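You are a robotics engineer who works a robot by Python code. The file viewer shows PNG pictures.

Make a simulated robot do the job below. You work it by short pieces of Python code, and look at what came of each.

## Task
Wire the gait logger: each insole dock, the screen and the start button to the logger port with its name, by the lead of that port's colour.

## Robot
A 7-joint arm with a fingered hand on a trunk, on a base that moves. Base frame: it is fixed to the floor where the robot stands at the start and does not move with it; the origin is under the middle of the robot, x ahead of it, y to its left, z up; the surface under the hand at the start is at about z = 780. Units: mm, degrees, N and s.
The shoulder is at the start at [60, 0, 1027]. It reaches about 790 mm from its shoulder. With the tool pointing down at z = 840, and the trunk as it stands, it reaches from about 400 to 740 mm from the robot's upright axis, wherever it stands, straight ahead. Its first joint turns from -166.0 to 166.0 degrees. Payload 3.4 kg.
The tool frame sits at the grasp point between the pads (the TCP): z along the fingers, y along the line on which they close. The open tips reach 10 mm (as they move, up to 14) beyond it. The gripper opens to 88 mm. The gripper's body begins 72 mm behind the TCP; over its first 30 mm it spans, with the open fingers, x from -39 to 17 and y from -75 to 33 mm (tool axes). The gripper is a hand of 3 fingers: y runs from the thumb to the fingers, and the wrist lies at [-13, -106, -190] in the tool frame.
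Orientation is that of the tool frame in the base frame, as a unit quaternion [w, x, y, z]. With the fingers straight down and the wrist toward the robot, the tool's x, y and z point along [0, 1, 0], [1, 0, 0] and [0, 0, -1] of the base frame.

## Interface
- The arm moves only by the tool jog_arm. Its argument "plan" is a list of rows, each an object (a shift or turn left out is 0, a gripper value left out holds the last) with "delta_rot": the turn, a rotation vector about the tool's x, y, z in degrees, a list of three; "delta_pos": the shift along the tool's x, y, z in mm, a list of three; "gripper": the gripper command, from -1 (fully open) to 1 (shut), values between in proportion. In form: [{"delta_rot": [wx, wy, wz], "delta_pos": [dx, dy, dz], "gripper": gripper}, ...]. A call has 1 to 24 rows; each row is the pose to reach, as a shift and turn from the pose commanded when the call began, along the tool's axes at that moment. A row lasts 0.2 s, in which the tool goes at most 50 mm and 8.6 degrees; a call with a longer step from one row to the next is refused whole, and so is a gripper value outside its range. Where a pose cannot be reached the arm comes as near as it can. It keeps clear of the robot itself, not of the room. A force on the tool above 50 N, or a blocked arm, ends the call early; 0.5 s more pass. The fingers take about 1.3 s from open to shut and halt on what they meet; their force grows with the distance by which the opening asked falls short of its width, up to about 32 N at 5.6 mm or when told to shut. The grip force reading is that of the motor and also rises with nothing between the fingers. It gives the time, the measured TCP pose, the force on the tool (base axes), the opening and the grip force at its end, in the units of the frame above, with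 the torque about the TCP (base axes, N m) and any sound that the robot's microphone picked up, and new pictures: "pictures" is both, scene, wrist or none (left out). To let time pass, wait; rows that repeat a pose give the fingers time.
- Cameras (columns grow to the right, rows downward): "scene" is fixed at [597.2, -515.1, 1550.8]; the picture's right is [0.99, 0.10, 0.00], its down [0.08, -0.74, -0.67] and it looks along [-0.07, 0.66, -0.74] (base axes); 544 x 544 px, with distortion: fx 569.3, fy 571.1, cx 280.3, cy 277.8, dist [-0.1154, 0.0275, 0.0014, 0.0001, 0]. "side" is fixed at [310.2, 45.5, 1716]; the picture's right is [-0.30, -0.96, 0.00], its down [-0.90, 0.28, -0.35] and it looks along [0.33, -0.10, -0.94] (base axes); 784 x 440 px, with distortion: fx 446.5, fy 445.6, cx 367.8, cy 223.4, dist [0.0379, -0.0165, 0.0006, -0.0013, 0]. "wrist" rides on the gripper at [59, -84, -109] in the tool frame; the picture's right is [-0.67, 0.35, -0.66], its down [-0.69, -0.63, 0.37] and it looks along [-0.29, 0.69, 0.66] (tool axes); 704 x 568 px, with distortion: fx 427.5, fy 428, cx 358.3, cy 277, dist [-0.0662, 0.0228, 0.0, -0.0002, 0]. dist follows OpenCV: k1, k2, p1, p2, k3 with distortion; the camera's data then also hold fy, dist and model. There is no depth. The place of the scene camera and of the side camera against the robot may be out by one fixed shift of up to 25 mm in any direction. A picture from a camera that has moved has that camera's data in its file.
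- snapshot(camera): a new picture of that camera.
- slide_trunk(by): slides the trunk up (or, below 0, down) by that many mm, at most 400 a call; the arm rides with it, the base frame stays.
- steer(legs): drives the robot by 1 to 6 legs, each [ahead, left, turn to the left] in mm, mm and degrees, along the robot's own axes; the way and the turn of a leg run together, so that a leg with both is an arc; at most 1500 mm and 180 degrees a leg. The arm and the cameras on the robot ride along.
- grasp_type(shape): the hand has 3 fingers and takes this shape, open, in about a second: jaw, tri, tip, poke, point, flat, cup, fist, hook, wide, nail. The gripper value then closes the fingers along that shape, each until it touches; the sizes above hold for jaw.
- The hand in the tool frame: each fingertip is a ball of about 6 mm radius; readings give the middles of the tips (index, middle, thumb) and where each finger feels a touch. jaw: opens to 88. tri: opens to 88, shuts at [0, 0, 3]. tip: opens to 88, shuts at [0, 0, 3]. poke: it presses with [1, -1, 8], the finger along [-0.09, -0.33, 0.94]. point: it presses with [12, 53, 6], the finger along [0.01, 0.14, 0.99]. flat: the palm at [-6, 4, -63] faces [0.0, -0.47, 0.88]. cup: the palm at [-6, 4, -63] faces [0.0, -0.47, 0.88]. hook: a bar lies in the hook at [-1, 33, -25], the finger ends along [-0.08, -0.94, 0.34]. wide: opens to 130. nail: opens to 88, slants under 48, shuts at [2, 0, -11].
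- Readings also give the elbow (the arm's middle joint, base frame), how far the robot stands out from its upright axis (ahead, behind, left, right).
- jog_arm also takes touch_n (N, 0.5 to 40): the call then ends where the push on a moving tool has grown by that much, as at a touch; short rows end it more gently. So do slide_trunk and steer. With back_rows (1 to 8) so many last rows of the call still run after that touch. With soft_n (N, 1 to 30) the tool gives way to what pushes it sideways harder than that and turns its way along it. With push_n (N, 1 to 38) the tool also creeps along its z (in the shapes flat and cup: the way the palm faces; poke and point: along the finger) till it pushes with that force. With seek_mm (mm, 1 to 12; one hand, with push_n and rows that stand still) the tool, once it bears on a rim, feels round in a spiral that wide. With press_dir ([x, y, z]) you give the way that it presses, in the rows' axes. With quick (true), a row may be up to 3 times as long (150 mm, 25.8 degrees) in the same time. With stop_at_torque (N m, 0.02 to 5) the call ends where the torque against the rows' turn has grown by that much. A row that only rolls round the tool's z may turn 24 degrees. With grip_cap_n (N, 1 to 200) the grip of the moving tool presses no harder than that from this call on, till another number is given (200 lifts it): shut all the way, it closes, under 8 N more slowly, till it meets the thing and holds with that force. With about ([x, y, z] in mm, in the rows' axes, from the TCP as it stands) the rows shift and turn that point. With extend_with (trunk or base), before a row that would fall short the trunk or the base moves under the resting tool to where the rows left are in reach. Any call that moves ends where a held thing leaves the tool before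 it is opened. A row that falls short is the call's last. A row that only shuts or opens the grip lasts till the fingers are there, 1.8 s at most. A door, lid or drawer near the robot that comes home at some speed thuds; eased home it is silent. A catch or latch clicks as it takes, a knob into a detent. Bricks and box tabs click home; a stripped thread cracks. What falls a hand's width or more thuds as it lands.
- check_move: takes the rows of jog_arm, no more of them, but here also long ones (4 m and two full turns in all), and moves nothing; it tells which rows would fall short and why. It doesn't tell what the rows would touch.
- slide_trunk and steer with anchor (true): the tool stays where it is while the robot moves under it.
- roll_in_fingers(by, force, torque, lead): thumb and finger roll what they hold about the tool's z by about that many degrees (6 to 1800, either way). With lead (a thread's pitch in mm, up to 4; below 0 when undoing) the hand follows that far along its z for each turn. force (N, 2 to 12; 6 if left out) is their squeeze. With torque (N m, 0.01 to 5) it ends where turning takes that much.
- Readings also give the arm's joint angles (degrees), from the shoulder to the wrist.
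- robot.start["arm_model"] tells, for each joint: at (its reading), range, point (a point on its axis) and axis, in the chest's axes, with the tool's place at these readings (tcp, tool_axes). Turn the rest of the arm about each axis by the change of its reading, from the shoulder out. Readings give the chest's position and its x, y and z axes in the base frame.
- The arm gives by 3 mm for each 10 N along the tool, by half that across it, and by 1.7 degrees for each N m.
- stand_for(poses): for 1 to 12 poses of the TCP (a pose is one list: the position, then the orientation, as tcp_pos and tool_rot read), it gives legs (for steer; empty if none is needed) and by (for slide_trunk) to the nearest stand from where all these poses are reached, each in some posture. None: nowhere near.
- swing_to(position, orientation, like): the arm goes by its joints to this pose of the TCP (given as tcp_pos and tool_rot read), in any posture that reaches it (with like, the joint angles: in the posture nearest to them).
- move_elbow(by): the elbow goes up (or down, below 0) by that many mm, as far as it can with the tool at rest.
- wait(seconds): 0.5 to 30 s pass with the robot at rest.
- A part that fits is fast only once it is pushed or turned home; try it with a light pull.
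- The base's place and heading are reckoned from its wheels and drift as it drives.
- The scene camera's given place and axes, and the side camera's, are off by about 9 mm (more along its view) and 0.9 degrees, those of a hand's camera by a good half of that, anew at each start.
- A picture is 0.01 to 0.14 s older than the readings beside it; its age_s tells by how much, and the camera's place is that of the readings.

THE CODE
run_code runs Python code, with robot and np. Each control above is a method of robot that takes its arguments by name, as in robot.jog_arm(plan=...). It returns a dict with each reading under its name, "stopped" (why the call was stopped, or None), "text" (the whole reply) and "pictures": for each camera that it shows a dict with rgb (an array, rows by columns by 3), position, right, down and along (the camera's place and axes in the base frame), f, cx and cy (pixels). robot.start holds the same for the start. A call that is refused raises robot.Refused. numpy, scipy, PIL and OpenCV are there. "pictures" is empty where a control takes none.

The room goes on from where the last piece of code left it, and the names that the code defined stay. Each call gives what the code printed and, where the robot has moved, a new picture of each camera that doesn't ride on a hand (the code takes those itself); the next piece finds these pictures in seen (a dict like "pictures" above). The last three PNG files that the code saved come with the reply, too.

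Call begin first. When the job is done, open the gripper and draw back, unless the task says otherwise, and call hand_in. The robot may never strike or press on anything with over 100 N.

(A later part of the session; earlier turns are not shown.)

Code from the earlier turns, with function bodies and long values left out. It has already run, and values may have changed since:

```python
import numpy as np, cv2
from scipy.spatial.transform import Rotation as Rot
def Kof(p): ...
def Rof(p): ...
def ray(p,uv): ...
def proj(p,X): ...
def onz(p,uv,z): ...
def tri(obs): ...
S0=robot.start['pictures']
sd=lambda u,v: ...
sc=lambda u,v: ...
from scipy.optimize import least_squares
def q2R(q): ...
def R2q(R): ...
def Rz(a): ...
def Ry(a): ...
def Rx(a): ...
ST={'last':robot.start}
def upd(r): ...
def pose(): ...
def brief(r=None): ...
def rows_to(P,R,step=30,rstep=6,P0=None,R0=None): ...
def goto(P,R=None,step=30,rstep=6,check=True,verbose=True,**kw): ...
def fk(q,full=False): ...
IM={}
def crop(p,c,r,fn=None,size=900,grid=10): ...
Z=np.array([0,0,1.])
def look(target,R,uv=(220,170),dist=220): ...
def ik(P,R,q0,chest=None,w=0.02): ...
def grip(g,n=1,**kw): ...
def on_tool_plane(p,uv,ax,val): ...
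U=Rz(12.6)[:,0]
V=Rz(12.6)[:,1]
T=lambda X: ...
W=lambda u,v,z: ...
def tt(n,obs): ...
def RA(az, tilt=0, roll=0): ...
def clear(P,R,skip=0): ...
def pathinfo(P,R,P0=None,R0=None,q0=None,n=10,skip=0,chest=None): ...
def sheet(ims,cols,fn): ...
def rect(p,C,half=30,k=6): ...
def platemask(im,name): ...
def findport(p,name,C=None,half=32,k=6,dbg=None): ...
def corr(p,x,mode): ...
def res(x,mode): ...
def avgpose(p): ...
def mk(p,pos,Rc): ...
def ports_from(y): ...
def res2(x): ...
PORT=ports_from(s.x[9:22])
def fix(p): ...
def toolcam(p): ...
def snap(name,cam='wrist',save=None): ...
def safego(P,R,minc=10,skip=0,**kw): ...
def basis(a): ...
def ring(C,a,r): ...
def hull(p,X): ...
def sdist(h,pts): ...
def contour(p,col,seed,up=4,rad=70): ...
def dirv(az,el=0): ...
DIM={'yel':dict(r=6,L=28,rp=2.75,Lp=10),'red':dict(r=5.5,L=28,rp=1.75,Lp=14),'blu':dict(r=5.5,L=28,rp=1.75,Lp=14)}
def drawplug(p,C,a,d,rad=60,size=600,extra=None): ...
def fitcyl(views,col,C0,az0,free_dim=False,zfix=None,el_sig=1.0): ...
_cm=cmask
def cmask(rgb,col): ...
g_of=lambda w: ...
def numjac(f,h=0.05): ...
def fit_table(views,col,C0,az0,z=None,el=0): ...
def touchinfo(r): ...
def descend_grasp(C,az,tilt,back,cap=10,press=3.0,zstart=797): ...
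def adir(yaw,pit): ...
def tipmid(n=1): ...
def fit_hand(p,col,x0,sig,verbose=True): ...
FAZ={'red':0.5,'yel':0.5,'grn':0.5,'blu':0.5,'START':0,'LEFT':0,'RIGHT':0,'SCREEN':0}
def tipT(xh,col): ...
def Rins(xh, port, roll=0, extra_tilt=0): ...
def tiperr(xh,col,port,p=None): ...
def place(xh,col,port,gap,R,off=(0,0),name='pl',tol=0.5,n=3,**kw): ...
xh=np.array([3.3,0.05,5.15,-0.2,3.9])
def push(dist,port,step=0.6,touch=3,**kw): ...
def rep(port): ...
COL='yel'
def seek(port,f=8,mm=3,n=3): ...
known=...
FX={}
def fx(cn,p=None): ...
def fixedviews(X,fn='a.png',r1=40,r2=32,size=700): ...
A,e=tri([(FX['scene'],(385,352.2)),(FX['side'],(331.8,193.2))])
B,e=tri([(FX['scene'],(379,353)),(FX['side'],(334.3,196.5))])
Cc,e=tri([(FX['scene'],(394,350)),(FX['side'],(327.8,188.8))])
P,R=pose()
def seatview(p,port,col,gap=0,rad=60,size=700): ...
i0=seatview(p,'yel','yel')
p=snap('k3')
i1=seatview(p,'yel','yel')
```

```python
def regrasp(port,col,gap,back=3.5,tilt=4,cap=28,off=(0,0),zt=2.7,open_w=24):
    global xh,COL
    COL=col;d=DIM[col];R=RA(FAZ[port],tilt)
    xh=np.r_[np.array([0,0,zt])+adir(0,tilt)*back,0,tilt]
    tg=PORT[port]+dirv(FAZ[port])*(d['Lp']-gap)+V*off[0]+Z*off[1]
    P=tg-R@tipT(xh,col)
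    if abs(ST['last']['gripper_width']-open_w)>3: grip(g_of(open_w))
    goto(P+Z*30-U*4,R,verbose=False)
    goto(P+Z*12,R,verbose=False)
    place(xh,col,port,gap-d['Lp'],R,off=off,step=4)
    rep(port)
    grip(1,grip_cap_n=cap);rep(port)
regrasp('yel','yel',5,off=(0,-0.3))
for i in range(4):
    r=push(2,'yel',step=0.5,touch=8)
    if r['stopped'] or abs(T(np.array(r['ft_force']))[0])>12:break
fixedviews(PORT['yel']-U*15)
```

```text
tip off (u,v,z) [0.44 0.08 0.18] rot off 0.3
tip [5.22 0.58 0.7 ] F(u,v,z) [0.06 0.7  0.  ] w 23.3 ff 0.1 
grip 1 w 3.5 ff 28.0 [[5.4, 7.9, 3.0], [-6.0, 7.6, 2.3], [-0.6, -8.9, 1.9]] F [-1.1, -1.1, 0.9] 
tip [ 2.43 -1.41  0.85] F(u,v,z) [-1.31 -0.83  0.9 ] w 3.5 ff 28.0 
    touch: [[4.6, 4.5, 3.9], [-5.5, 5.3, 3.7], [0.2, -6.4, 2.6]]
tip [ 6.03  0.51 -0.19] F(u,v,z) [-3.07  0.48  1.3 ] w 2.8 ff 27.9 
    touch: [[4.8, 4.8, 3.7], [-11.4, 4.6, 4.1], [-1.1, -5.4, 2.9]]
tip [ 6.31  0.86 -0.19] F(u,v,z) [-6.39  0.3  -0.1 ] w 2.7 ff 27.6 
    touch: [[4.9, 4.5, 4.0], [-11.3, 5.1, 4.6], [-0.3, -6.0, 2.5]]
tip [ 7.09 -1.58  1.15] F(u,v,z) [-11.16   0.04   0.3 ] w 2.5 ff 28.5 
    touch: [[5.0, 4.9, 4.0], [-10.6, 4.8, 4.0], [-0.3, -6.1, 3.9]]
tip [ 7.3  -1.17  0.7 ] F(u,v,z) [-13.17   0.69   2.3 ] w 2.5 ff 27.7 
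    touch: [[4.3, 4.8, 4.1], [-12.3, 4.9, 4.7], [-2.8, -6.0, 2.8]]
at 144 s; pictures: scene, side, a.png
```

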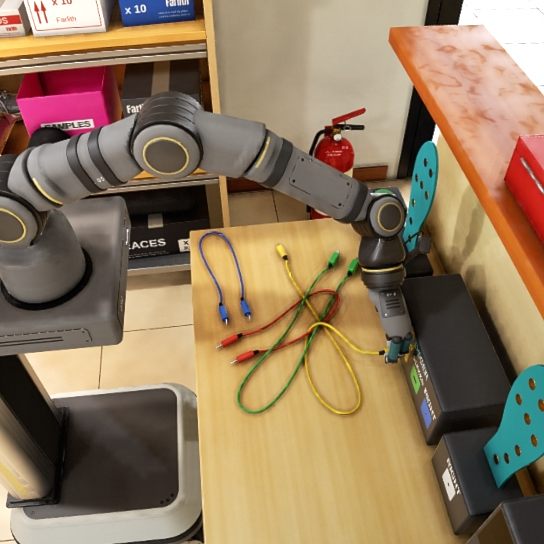

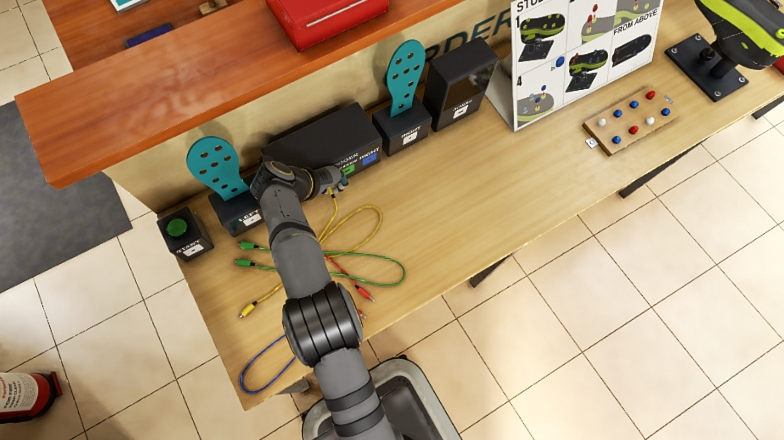

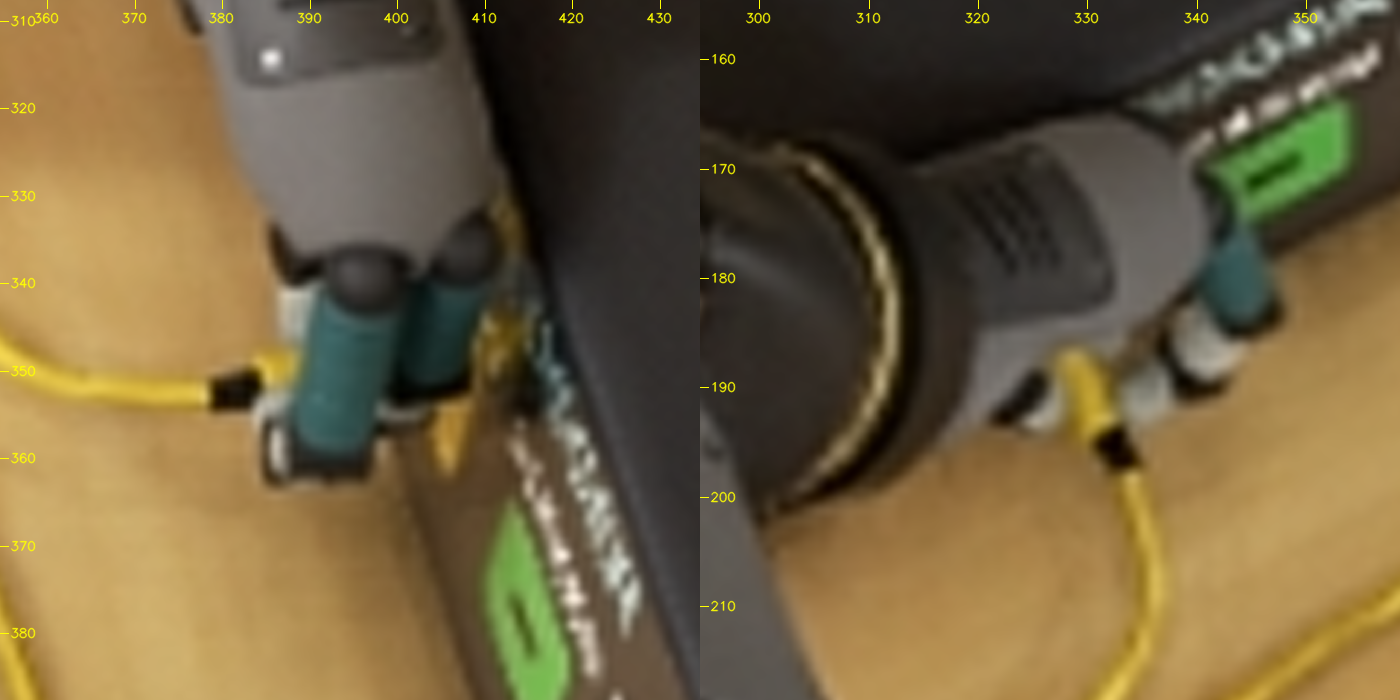

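```python
def mf(r=None):
    r=r or ST['last'];return T(np.array(r.get('mean force',r['ft_force'])))
def rel(duvz,n=1,hold=2,**kw):
    P,R=pose();d=R.T@W(*duvz)
    r=upd(robot.jog_arm(plan=[dict(delta_pos=(d*i/n).tolist()) for i in range(1,n+1)]+[dict(delta_pos=d.tolist())]*hold,**kw))
    print(np.array(duvz),'tcp',T(np.array(r['tcp_pos'])),'F',mf(r),'T',T(np.array(r['torque'])),'w',r['gripper_width'],r['stopped'] or '');touchinfo(r);return r
r=upd(robot.wait(seconds=1));print(r['text'])
for d in [(0,0,0.8),(0,0,-0.8),(0,0,-0.8),(0,0,0.8),(0,0.8,0),(0,-0.8,0),(0,-0.8,0),(0,0.8,0)]: rel(d,hold=3)
fixedviews(PORT['yel']-U*15)
```

```text
time_s: 145.0
tcp_pos: [727.1, 11.7, 828.7]
tool_rot: [-0.002, 0.993, 0.114, 0.034]
ft_force: [-13.2, -1.8, 1.3]
mean force: [-13.27, -2.41, 1.59]
torque: [0.01, 0.05, -0.01]
gripper_width: 2.5
finger_force: 27.9
shape: jaw
fingertips: [[5.4, 7.9, 3.0], [-12.0, 8.5, 2.6], [-2.4, -9.2, 2.1]]
touch: [[5.3, 5.2, 4.7], [-11.9, 4.7, 4.2], [-1.6, -5.9, 2.9]]
joint angles: [7.2, 59.2, 0.6, 63.5, 134.7, -57.7, -70.9]
elbow: [400.0, 77.7, 1155.0]
trunk travel left (down, up): [-524.0, 66.0]
robot x, y, heading: [103.6, 44.0, 12.3]
stands out: [670.0, 272.0, 270.0, 280.0]
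chest position: [102.7, 44.1, 1049.4]
chest axes: [[0.9758, 0.2186, 0.0015], [-0.2186, 0.9758, -0.0005], [-0.0016, 0.0001, 1.0]]
[0.  0.  0.8] tcp [ 712.12 -147.29  828.7 ] F [-13.19   0.41   1.45] T [ 0.04  0.02 -0.03] w 2.5 
    touch: [[4.2, 5.0, 3.6], [-10.9, 5.3, 3.8], [-2.5, -6.1, 3.8]]
[ 0.   0.  -0.8] tcp [ 711.86 -147.54  828.7 ] F [-13.85  -0.26   1.56] T [ 0.05  0.05 -0.02] w 2.8 
    touch: [[4.1, 4.8, 3.7], [-9.3, 6.0, 3.9], [-2.3, -5.5, 3.0]]
[ 0.   0.  -0.8] tcp [ 711.74 -147.62  828.3 ] F [-14.44   0.54   2.82] T [-0.    0.04 -0.01] w 3.0 
    touch: [[3.4, 5.3, 3.9], [-8.6, 5.9, 5.3], [-0.8, -5.7, 3.0]]
[0.  0.  0.8] tcp [ 711.52 -147.67  828.4 ] F [-15.19   0.5    1.5 ] T [0.04 0.02 0.02] w 3.0 
    touch: [[4.2, 4.9, 4.1], [-8.8, 4.5, 4.6], [-1.0, -5.1, 2.8]]
[0.  0.8 0. ] tcp [ 711.49 -147.36  828.5 ] F [-15.16  -0.85   2.45] T [ 0.02  0.05 -0.01] w 3.0 
    touch: [[3.4, 4.4, 4.0], [-8.3, 5.2, 3.8], [-1.1, -5.8, 2.6]]
[ 0.  -0.8  0. ] tcp [ 712.75 -146.31  828.9 ] F [-14.42   0.14   1.51] T [0.02 0.03 0.07] w 2.7 
    touch: [[3.7, 5.5, 4.2], [-9.1, 5.6, 4.1], [-0.4, -6.7, 2.8]]
[ 0.  -0.8  0. ] tcp [ 712.73 -146.4   829.1 ] F [-15.16   1.67   1.86] T [0.01 0.06 0.02] w 2.8 
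    touch: [[4.0, 4.6, 4.0], [-8.9, 5.3, 4.2], [1.5, -5.9, 3.3]]
[0.  0.8 0. ] tcp [ 712.77 -146.21  828.9 ] F [-14.51   1.37   2.85] T [-0.02  0.02  0.04] w 2.8 
    touch: [[4.8, 5.6, 3.8], [-9.1, 5.2, 4.3], [1.1, -5.6, 3.4]]
at 152 s; pictures: scene, side, a.png
```

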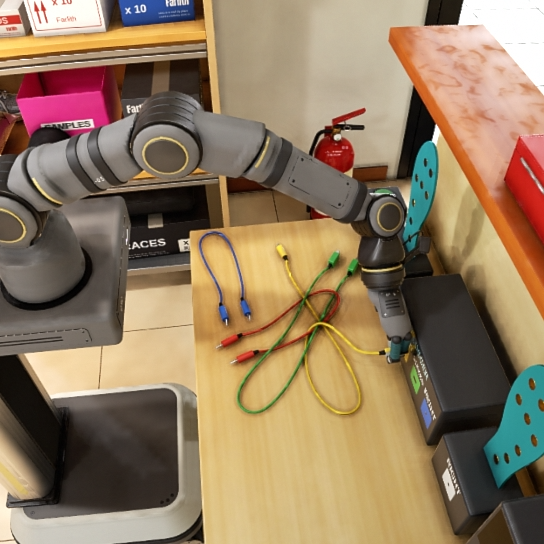

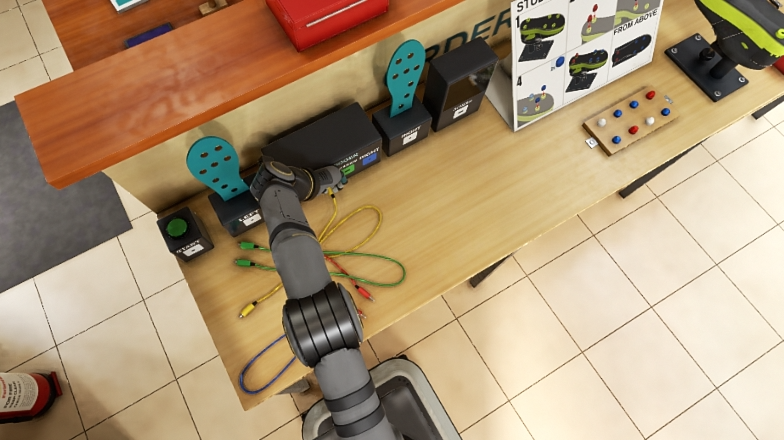

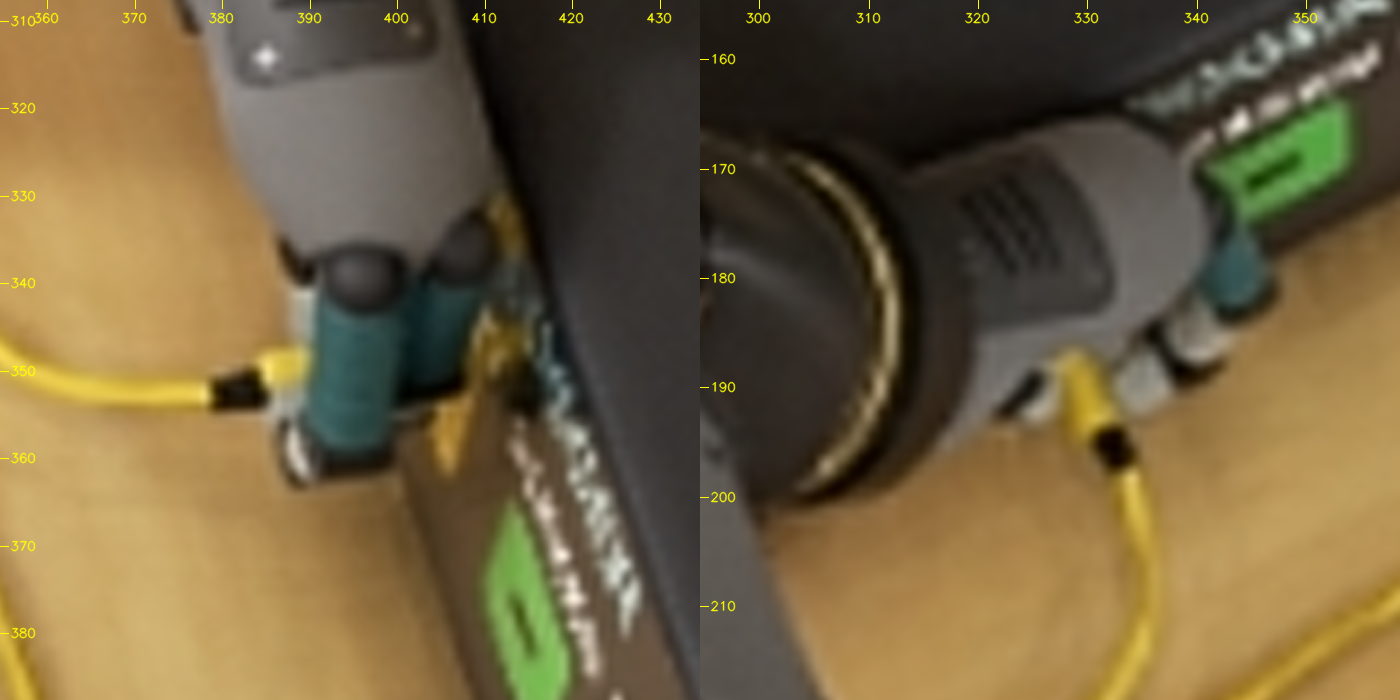

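```python
for i in range(6):
    r=rel((1.0,0,0),n=2,hold=3)
    print('   tips',r['fingertips'])
    if r['stopped'] or abs(mf(r)[0])>22 or abs(mf(r)[0])<10: break
print(r['text'])
fixedviews(PORT['yel']-U*15)
```

```text
[1. 0. 0.] tcp [ 713.18 -146.2   829.3 ] F [-16.34   1.06   2.37] T [-0.    0.07  0.07] w 3.0 
    touch: [[3.8, 4.8, 3.9], [-9.1, 5.2, 3.6], [1.4, -5.7, 2.9]]
   tips [[5.1, 7.6, 3.8], [-8.6, 8.5, 3.3], [0.9, -9.3, 2.7]]
[1. 0. 0.] tcp [ 715.58 -147.86  830.4 ] F [-16.34   1.13   2.78] T [ 0.05  0.03 -0.06] w 2.8 
    touch: [[3.5, 4.6, 3.9], [-11.3, 5.5, 4.3], [-2.7, -4.8, 3.2]]
   tips [[4.1, 8.8, 3.0], [-11.2, 8.9, 3.8], [-2.8, -8.7, 1.7]]
[1. 0. 0.] tcp [ 718.3  -151.75  834.2 ] F [-0.24 -1.07  2.1 ] T [-0.01 -0.01 -0.01] w 0.0 stopped in row 3: the held thing left the tool; the commanded pose is now the measured one
   tips [[5.8, 6.3, 2.8], [-8.6, 4.3, 2.8], [-1.5, 3.3, -0.2]]
time_s: 155.7
tcp_pos: [734.1, 8.6, 834.2]
tool_rot: [0.001, 0.993, 0.112, 0.038]
ft_force: [0.0, -1.1, 2.1]
torque: [-0.01, -0.01, -0.01]
gripper_width: 0.0
finger_force: 7.1
shape: jaw
fingertips: [[5.8, 6.3, 2.8], [-8.6, 4.3, 2.8], [-1.5, 3.3, -0.2]]
joint angles: [7.5, 59.5, 0.7, 61.9, 134.6, -58.2, -71.4]
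elbow: [402.8, 78.8, 1155.2]
joints allow a turn about the tool's z of: [20.0, -90.0]
trunk travel left (down, up): [-524.0, 66.0]
robot x, y, heading: [103.8, 44.0, 12.3]
stands out: [675.0, 272.0, 270.0, 280.0]
chest position: [103.1, 43.4, 1050.5]
chest axes: [[0.9757, 0.2189, 0.0002], [-0.2189, 0.9757, -0.0003], [-0.0003, 0.0002, 1.0]]
stopped in row 3: the held thing left the tool; the commanded pose is now the measured one
at 156 s; pictures: scene, side, a.png
```

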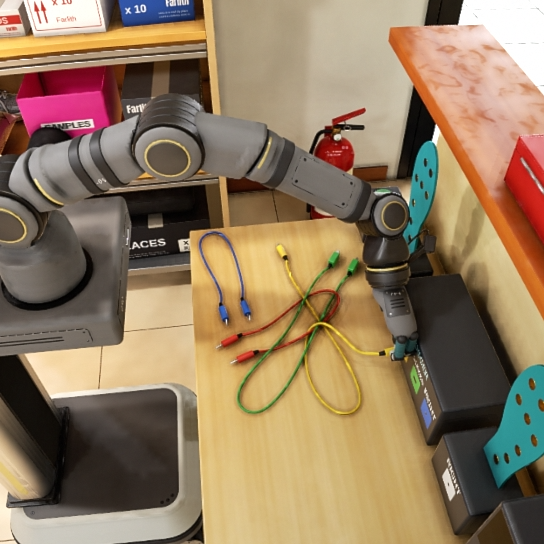

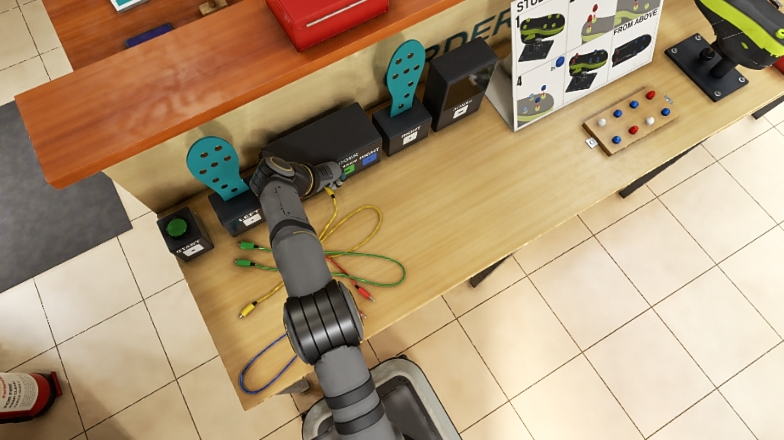

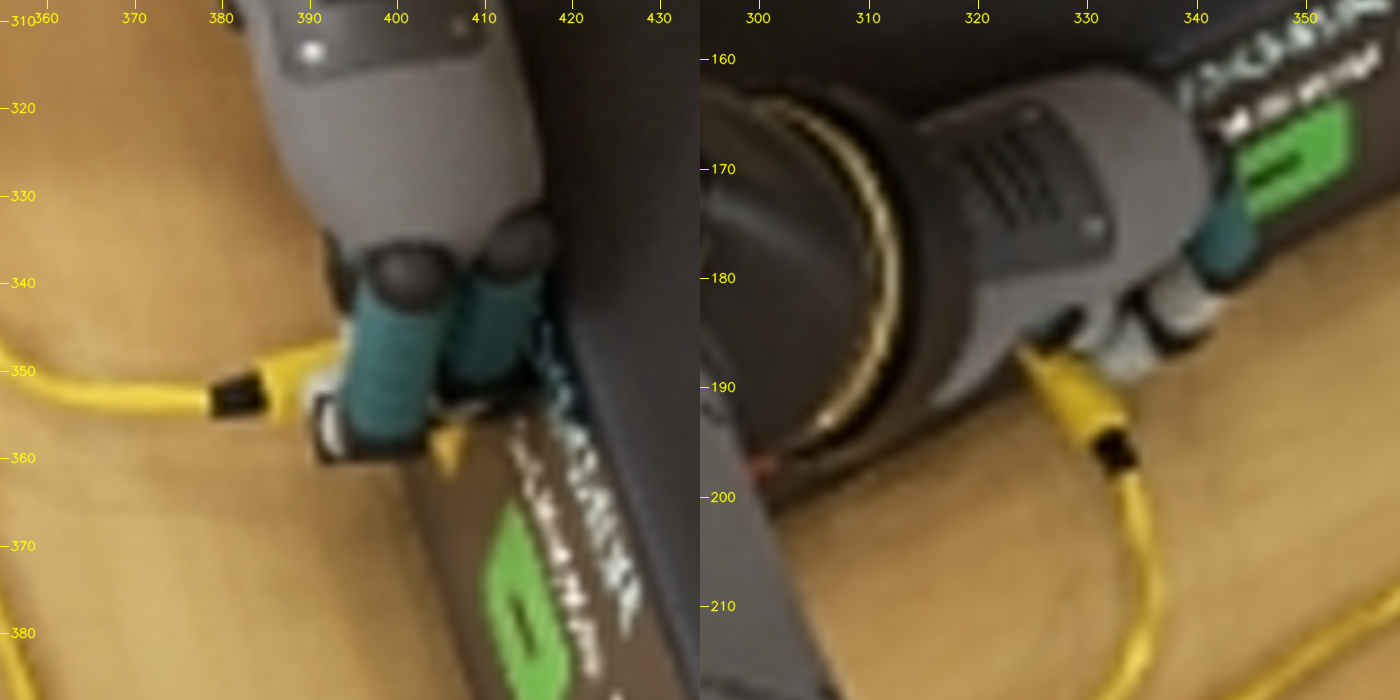

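```python
P,R=pose();goto(P+Z*12-U*3,R,step=4,verbose=False)
grip(g_of(24))
regrasp('yel','yel',5,off=(0,-0.6),cap=20,zt=2.2)
r=upd(robot.wait(seconds=1));print(mf())
def relief_px():
    a=fx('scene');g=a['rgb'][344:360,372:392].astype(float).max(2);w=np.clip(70-g,0,None);yy,xx=np.mgrid[344:360,372:392];return np.array([(w*xx).sum()/w.sum(),(w*yy).sum()/w.sum()])
print(relief_px())
for i in range(4):
    r=rel((-1.0,0,0),n=2,hold=5);print('   relief px',relief_px())
    if r['stopped']:break
fixedviews(PORT['yel']-U*15)
```

```text
t 157.1 tcp [732.5, 10.5, 844.0] F [-0.9, 0.1, -0.3] T [0.01, 0.03, 0.01] w 0.0 ff 18.6 q [7.6, 57.6, 1.1, 63.3, 134.7, -58.8, -71.7]  
   err 3.6 mm 0.2 deg
grip 0.45 w 23.7 ff 0.1 [[5.2, 18.1, 3.0], [-9.7, 17.7, 2.4], [-0.8, -18.4, 1.7]] F [-0.1, -0.1, 1.0] 
  tip off (u,v,z) [-0.38 -0.8  -0.24] rot off 0.8
  tip off (u,v,z) [-0.13 -0.56 -0.63] rot off 0.7
  tip off (u,v,z) [ 0.41 -0.    0.18] rot off 0.6
tip [4.62 0.1  0.14] F(u,v,z) [0.16 0.27 0.4 ] w 23.5 ff 0.0 
grip 1 w 6.4 ff 19.6 [[4.9, 8.6, 3.0], [-10.3, 7.8, 2.9], [0.9, -9.8, 1.2]] F [-0.1, -1.7, 0.2] 
tip [4.41 0.05 0.25] F(u,v,z) [-0.47 -1.64  0.2 ] w 6.4 ff 19.6 
    touch: [[5.1, 4.7, 3.5], [-8.4, 4.1, 3.7], [1.0, -7.5, 2.8]]
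[-1.48 -0.64  0.33]
[381.93 351.63]
[-1.  0.  0.] tcp [ 708.87 -146.26  827.9 ] F [-0.91 -0.65  0.66] T [ 0.02  0.03 -0.05] w 6.0 
    touch: [[5.6, 5.2, 3.9], [-8.4, 4.6, 4.8], [0.9, -6.4, 3.1]]
   relief px [381.89 351.65]
[-1.  0.  0.] tcp [ 708.42 -146.87  827.4 ] F [ 2.16 -1.26  1.02] T [ 0.    0.   -0.03] w 6.0 
    touch: [[5.4, 4.8, 3.8], [-8.3, 4.2, 3.7], [1.0, -6.5, 3.1]]
   relief px [381.71 351.49]
[-1.  0.  0.] tcp [ 708.22 -146.42  827.7 ] F [4.24 0.04 1.06] T [ 0.04 -0.03  0.04] w 5.2 
    touch: [[5.1, 4.9, 3.6], [-8.0, 4.2, 4.0], [2.3, -6.7, 2.6]]
   relief px [382.13 351.59]
[-1.  0.  0.] tcp [ 708.19 -146.52  827.8 ] F [ 5.33 -0.38  0.91] T [ 0.01 -0.02  0.04] w 5.4 
    touch: [[4.9, 3.9, 5.0], [-8.1, 3.8, 3.8], [1.0, -7.0, 3.8]]
   relief px [382.04 351.76]
at 171 s; pictures: scene, side, a.png
```

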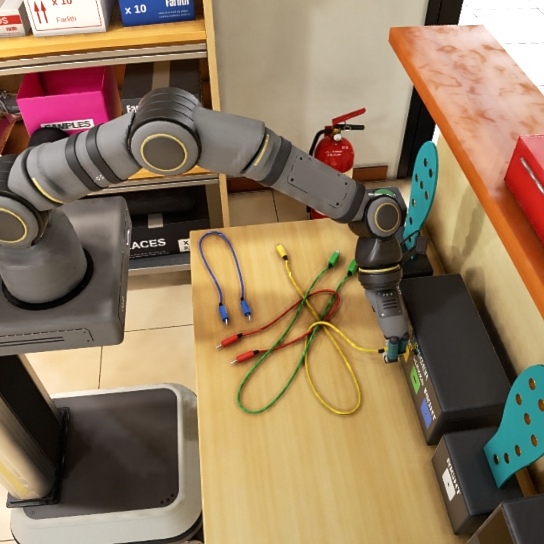

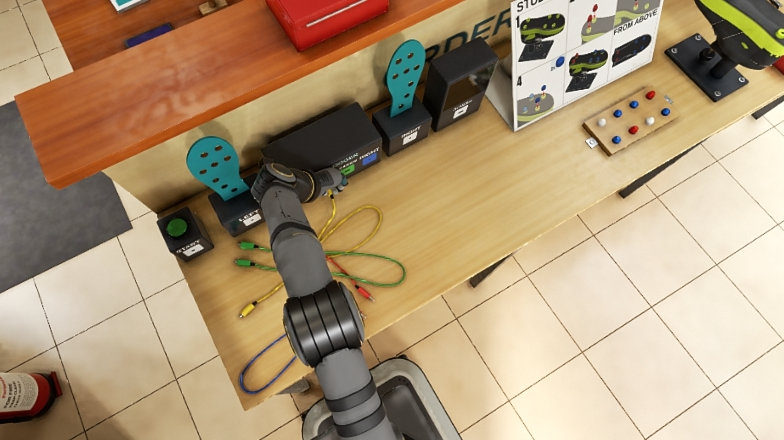

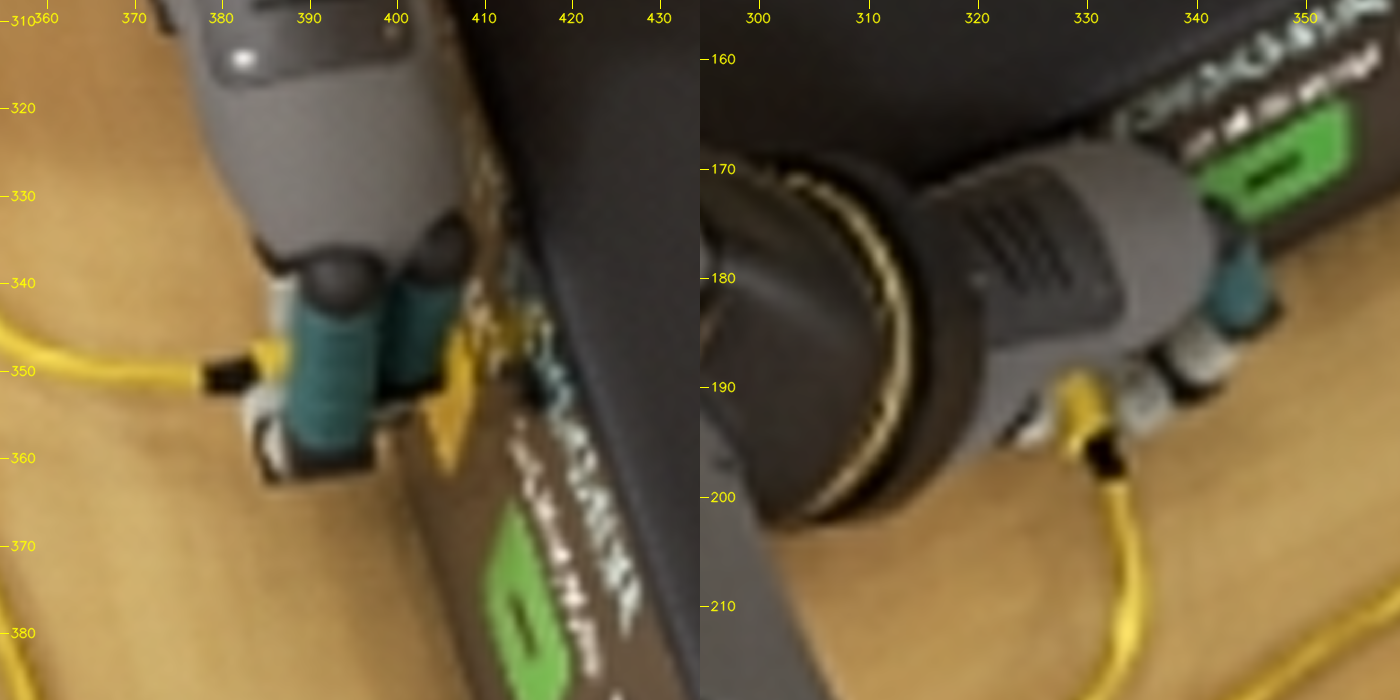

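```python
for g in [0,5]: print('relief mid if gap',g,proj(FX['scene'],PORT['yel']-dirv(0.5)*(27.5+g+4.7)),proj(FX['side'],PORT['yel']-dirv(0.5)*(27.5+g+4.7)))
def relief_px():
    a=fx('scene');g=a['rgb'][346:356,374:386].astype(float).max(2);w=np.clip(80-g,0,None);yy,xx=np.mgrid[346:356,374:386];return np.array([(w*xx).sum()/w.sum(),(w*yy).sum()/w.sum()])
print(relief_px())
rel((3,0,0),n=3,hold=4);print('   relief px',relief_px())
for i in range(7):
    r=rel((1.0,0,0),n=2,hold=4);print('   relief px',relief_px())
    if r['stopped'] or mf(r)[0]<-10:break
fixedviews(PORT['yel']-U*15)
```

```text
relief mid if gap 0 [384.57 349.69] [331.13 193.43]
relief mid if gap 5 [381.51 350.04] [332.23 195.23]
[381.05 350.73]
[3 0 0] tcp [ 708.76 -146.74  827.6 ] F [1.78 0.18 1.08] T [-0.   -0.01  0.  ] w 5.3 
    touch: [[5.6, 4.8, 4.4], [-8.2, 6.1, 4.1], [1.3, -7.2, 3.2]]
   relief px [381.14 351.12]
[1. 0. 0.] tcp [ 709.97 -146.81  826.8 ] F [-1.72 -0.31  1.  ] T [-0.01  0.01 -0.05] w 5.3 
    touch: [[5.9, 4.5, 4.1], [-9.3, 4.2, 4.6], [0.1, -7.4, 2.9]]
   relief px [381.14 351.11]
[1. 0. 0.] tcp [ 710.17 -146.86  826.8 ] F [-3.21 -0.42  0.95] T [ 0.    0.02 -0.02] w 5.3 
    touch: [[5.1, 5.4, 4.3], [-8.7, 4.8, 4.1], [-0.2, -6.6, 3.0]]
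   relief px [381.18 351.17]
[1. 0. 0.] tcp [ 709.49 -147.11  828.7 ] F [-4.88 -0.62  0.58] T [-0.    0.04 -0.01] w 5.3 
    touch: [[3.7, 5.4, 4.0], [-8.9, 5.2, 4.2], [-0.3, -6.8, 2.5]]
   relief px [381.33 351.46]
[1. 0. 0.] tcp [ 709.77 -147.28  828.8 ] F [-6.13 -0.29  0.18] T [-0.02  0.01 -0.02] w 5.3 
    touch: [[4.7, 5.7, 4.1], [-8.8, 5.0, 4.4], [-0.2, -6.5, 2.8]]
   relief px [381.34 351.67]
[1. 0. 0.] tcp [ 709.89 -147.2   828.6 ] F [-8.12 -1.24  0.63] T [-0.02  0.01 -0.05] w 5.2 
    touch: [[3.5, 4.7, 4.7], [-8.6, 4.9, 3.6], [-0.4, -6.9, 3.4]]
   relief px [381.42 351.54]
[1. 0. 0.] tcp [ 711.07 -147.88  828.1 ] F [-9.78 -1.16  0.75] T [-0.06  0.02 -0.05] w 5.4 
    touch: [[4.8, 5.6, 4.6], [-9.3, 4.2, 5.0], [-0.2, -7.6, 3.2]]
   relief px [381.78 351.15]
[1. 0. 0.] tcp [ 711.41 -148.16  827.8 ] F [-11.24  -1.03   2.01] T [ 0.    0.05 -0.02] w 5.6 
    touch: [[4.6, 5.2, 3.8], [-9.0, 3.5, 4.0], [-0.5, -7.6, 3.0]]
   relief px [381.79 351.7 ]
at 182 s; pictures: scene, side, a.png
```

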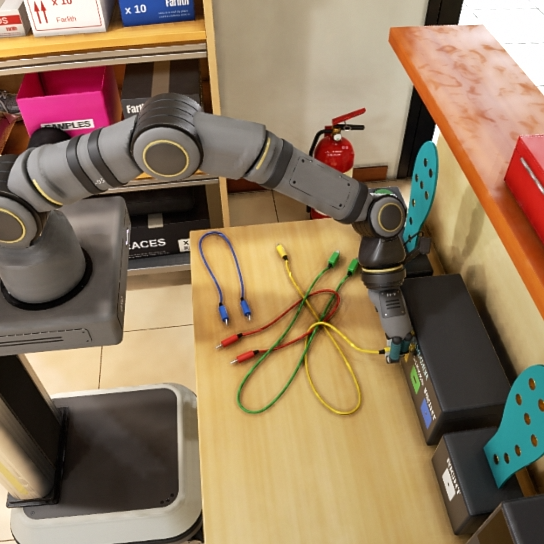

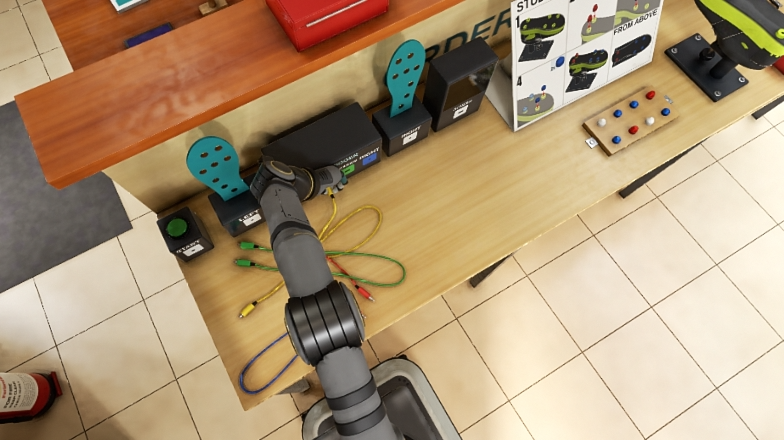

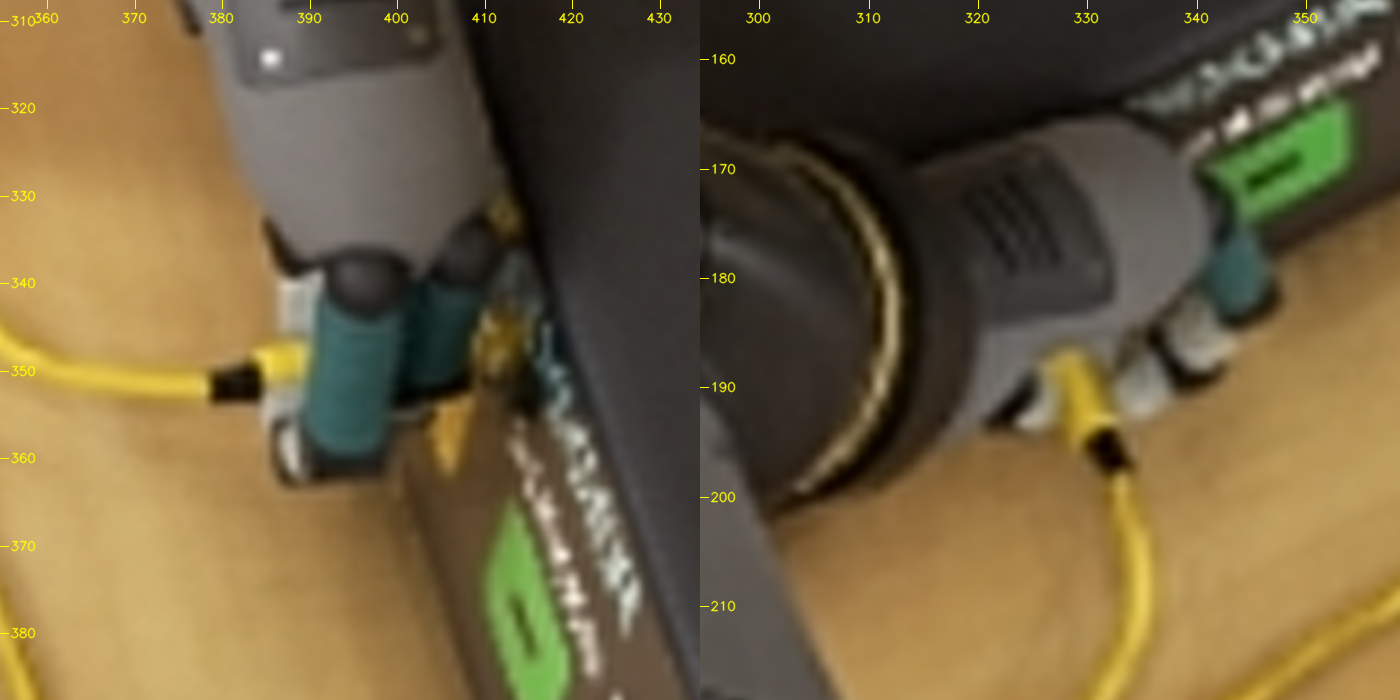

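```python
rel((-6,0,0),n=6,hold=4);print('   relief px',relief_px())
import io,contextlib
def quiet(f,*a,**k):
    with contextlib.redirect_stdout(io.StringIO()): return f(*a,**k)
def line(r,extra=''):
    snd=[l for l in r['text'].split('\n') if any(w in l.lower() for w in('sound','click','hear','microph','thud'))]
    print('tip',tiperr(xh,COL,CP),'F',mf(r),'w',r['gripper_width'],extra,(r['stopped'] or '')[:60],*snd)
CP='yel'
for i in range(12):
    r=quiet(rel,(-1.0,0,0),n=2,hold=4);line(r,relief_px())
    if r['stopped'] or mf(r)[0]>11 or tiperr(xh,COL,CP)[0]<-3:break
fixedviews(PORT['yel']-U*15)
```

```text
[-6  0  0] tcp [ 708.16 -147.12  827.9 ] F [-0.5  -1.04  1.08] T [ 0.01 -0.01  0.01] w 5.2 
    touch: [[5.2, 4.9, 3.5], [-8.5, 3.9, 5.0], [2.0, -6.6, 3.1]]
   relief px [381.3  350.82]
tip [ 3.11 -0.63 -0.16] F [ 1.5  -1.37  2.55] w 5.2 [381.24 350.87] 
tip [ 3.61 -0.23 -0.56] F [ 3.48 -2.02  1.5 ] w 5.3 [381.08 350.76] 
tip [ 3.31 -0.67 -0.45] F [ 4.8  -0.99  1.06] w 5.1 [380.91 350.79] 
tip [ 2.79 -0.24  0.5 ] F [ 6.19 -1.06  0.88] w 5.0 [380.78 350.84] 
tip [ 2.33 -0.04  0.3 ] F [ 7.56 -1.82  1.39] w 4.6 [380.68 350.98] 
tip [-1.91  0.29  0.75] F [1.57 0.07 0.29] w 4.5 [377.2  353.49] 
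tip [-1.73  0.14  0.64] F [ 0.12 -0.12  0.24] w 4.6 [377.32 353.21] 
tip [-2.54  0.22 -1.26] F [-0.15  0.09 -0.03] w 5.1 [376.49 350.18] 
tip [-4.85  0.43  0.34] F [-0.11  0.25 -0.01] w 5.3 [375.68 351.6 ]
at 196 s; pictures: scene, side, a.png
```

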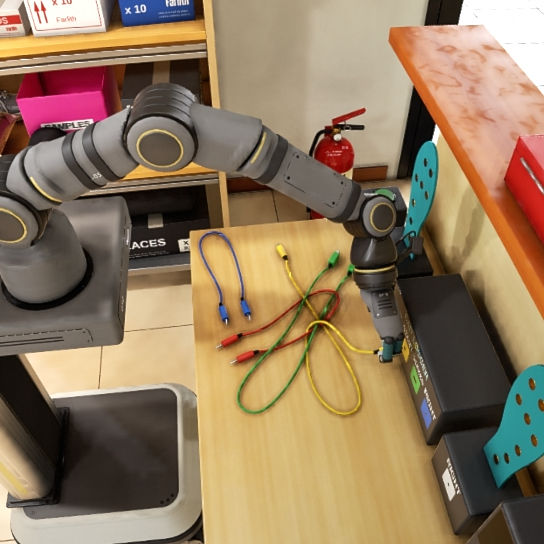

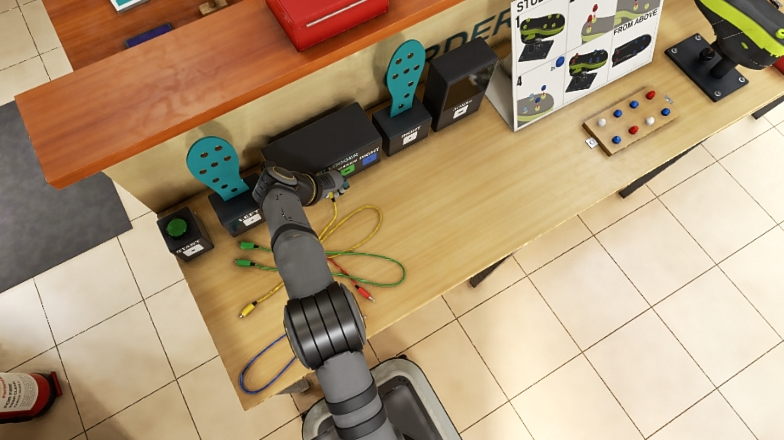

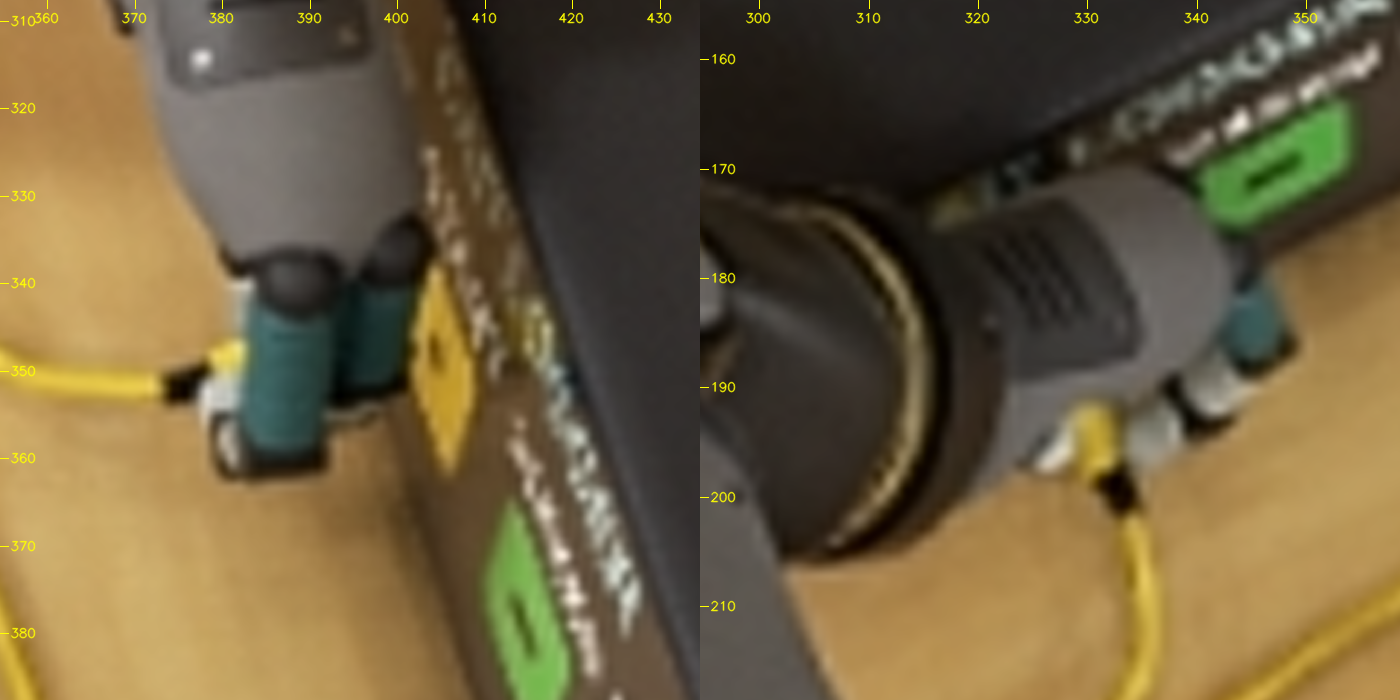

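```python
rel((-38,0,4),n=4,hold=1)
p=snap('k4');xh,im=fit_hand(p,'yel',[3.3,-0.6,3,0,2],[3,0.5,1.5,3,5]);sheet([im],1,'a.png');print(ST['last']['fingertips'])
```

```text
[-38   0   4] tcp [ 663.51 -145.65  832.4 ] F [ 1.16 -0.77  0.  ] T [ 0.01 -0.    0.  ] w 5.1 
    touch: [[5.6, 3.8, 3.6], [-9.7, 4.0, 5.9], [1.4, -6.5, 3.7]]
centre [ 1.46 -0.92  5.59] yaw,pitch,dil [ 2.29  1.77 -0.79] tip [24.68  0.01  6.31] n 42 rms 0.50
[[5.9, 6.5, 3.0], [-9.5, 6.3, 3.2], [0.9, -9.8, 2.5]]
at 197 s; pictures: scene, side, a.png
```

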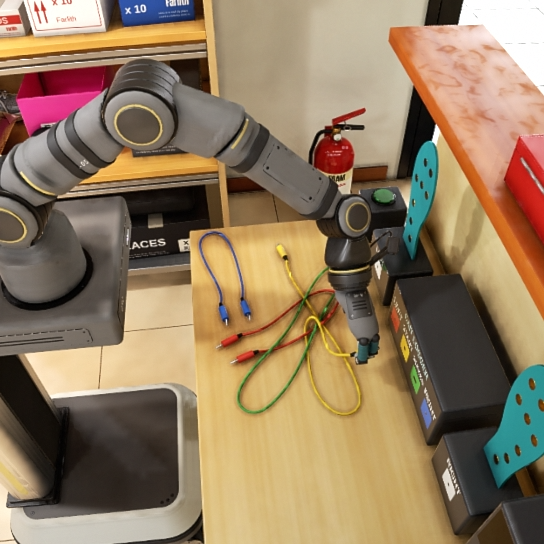

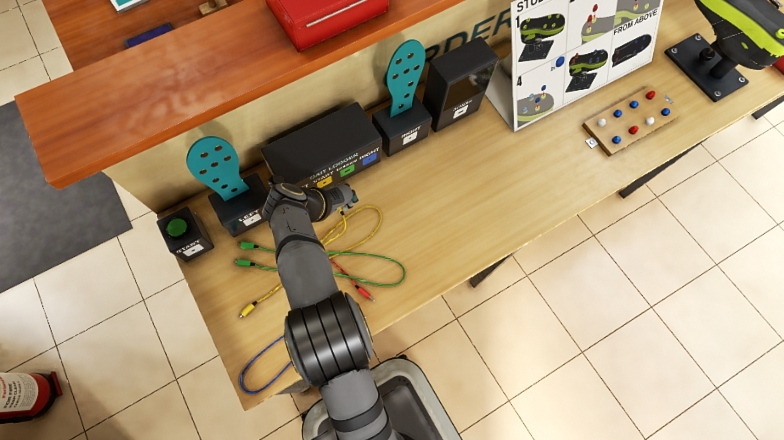

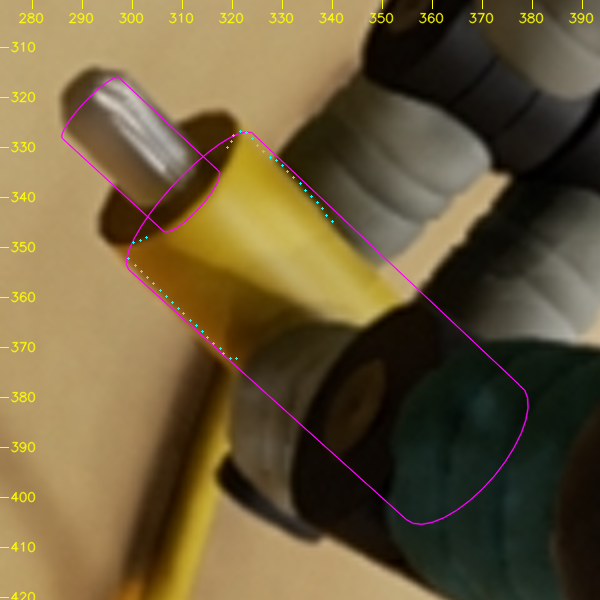

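```python
def cmask(rgb,col):
    f=rgb.astype(float)
    if col=='yel': return (((f[...,1]-f[...,2])/(f[...,0]+4)>0.44)&(f[...,0]>f[...,1]*0.95)&(f[...,0]>35)).astype(np.uint8)
    if col=='red': return ((f[...,0]>f[...,1]*1.9+8)&(f[...,0]>35)&(f[...,1]-f[...,2]<0.2*f[...,0])).astype(np.uint8)
    return _cm(rgb,col)
xh,im=fit_hand(p,'yel',[3.3,-1.5,4.5,0,2],[3,0.4,1.5,2,5]);sheet([im],1,'a.png')
```

```text
centre [ 2.78 -1.58  5.83] yaw,pitch,dil [ 1.62 -6.73 -0.6 ] tip [25.86 -0.92  3.11] n 23 rms 0.61
at 197 s; pictures: a.png
```

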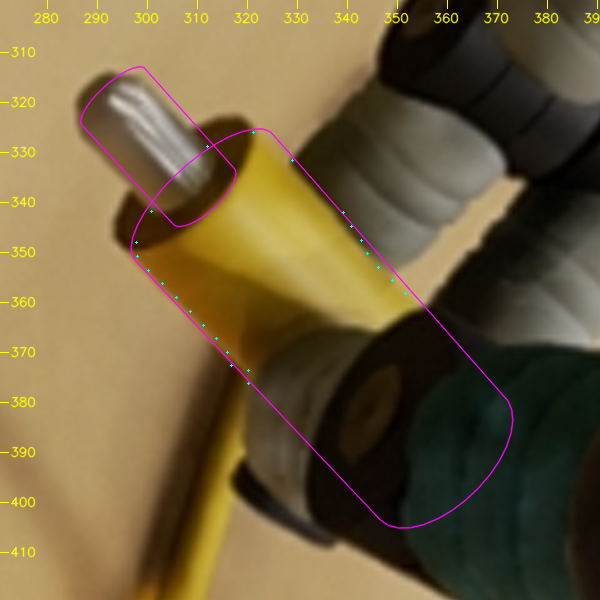

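```python
from scipy.ndimage import map_coordinates,gaussian_filter
def outline_pts(pc,C,a,d,back=14):
    # 3D sample points on the silhouette of body sides, far front rim and pin sides
    cam=np.array(pc['position']);F=C+a*d['L']/2;out=[]
    def sides(P0,r,ss):
        for s in ss:
            X=P0+a*s;w=cam-X;w=w-a*(w@a);D=np.linalg.norm(w);w/=D;n=np.cross(a,w);c=r/D
            for sg in(1,-1):
                m=w*c+sg*n*np.sqrt(1-c*c);out.append((X+r*m,m))
    sides(F,d['r'],-np.arange(1,back,1.2));sides(F,d['rp'],np.arange(2.5,d['Lp']-1.5,1.0))
    w=cam-F;front=(w@a)>0;w=w-a*(w@a);w/=np.linalg.norm(w);n=np.cross(a,w)
    for t in np.radians([38,48,58,68,78]):
        for sg in(1,-1):
            m=(-w if front else w)*np.cos(t)+sg*n*np.sin(t);out.append((F+d['r']*m,a+0.5*m*np.sin(t)))
    return np.array([o[0] for o in out]),np.array([o[1] for o in out])
def edgefit(pc,model,x0,sig,xi=None,iters=(4,3,2,1.5),sp=1.0):
    img=gaussian_filter(pc['rgb'].astype(float),(0.5,0.5,0));x=np.array(x0 if xi is None else xi,float);x0=np.array(x0,float);sig=np.array(sig,float)
    for rng in iters:
        X,N=model(x);uv=proj(pc,X);nn=proj(pc,X+N*0.3)-uv;nn/=np.linalg.norm(nn,axis=1)[:,None]
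        s=np.arange(-rng-0.5,rng+0.51,0.25);pts=uv[:,None]+s[None,:,None]*nn[:,None]
        col=np.stack([map_coordinates(img[...,c],[pts[...,1],pts[...,0]],order=1) for c in range(3)],-1)
        g=np.linalg.norm(col[:,4:]-col[:,:-4],axis=2);ss=s[2:-2];j=(g*np.exp(-0.5*(ss/rng/1.2)**2)).argmax(1);gs=g[np.arange(len(j)),j]
        ok=gs>14;tg=uv+ss[j][:,None]*nn
        f=lambda x:np.r_[(((proj(pc,model(x)[0])-tg)*nn).sum(1))[ok]/sp,(x-x0)/sig]
        r=least_squares(f,x,numjac(f),loss='soft_l1',f_scale=0.7);x=r.x
    return x,tg[ok],r.fun[:ok.sum()]*sp
def fit_hand(p,col,x0,sig,tipuv=None,verbose=True):
    d=DIM[col];pc=toolcam(p);xi=np.array(x0,float)
    if tipuv is not None:
        f=lambda x:np.r_[(proj(pc,tipT(x,col))-tipuv)/0.5,(x-np.array(x0))/np.array(sig)];xi=least_squares(f,xi).x
    x,pts,e=edgefit(pc,lambda x:outline_pts(pc,x[:3],adir(x[3],x[4]),d),x0,sig,xi)
    if verbose: print('centre',x[:3],'yaw,pitch',x[3:],'tip',tipT(x,col),'n',len(pts),'med %.2f'%np.median(np.abs(e)))
    return x,drawplug(pc,x[:3],adir(x[3],x[4]),d,extra=pts)
DIM['yel']['r']=6.0
xh,im=fit_hand(p,'yel',[3.3,-1.5,4.5,0,2],[3,0.3,1.5,2,5],tipuv=(291,319))
x_,im2=fit_hand(IM['t2'],'yel',[3.3,0,5,0,2],[3,0.3,1.5,1.5,5])
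sheet([im,im2],2,'a.png')
```

```text
centre [ 4.48 -1.42  5.83] yaw,pitch [ 1.41 -3.99] tip [27.67 -0.85  4.21] n 44 med 0.28
centre [3.94 0.07 5.43] yaw,pitch [0.09 4.66] tip [27.11  0.1   7.32] n 44 med 0.22
at 197 s; pictures: a.png
```

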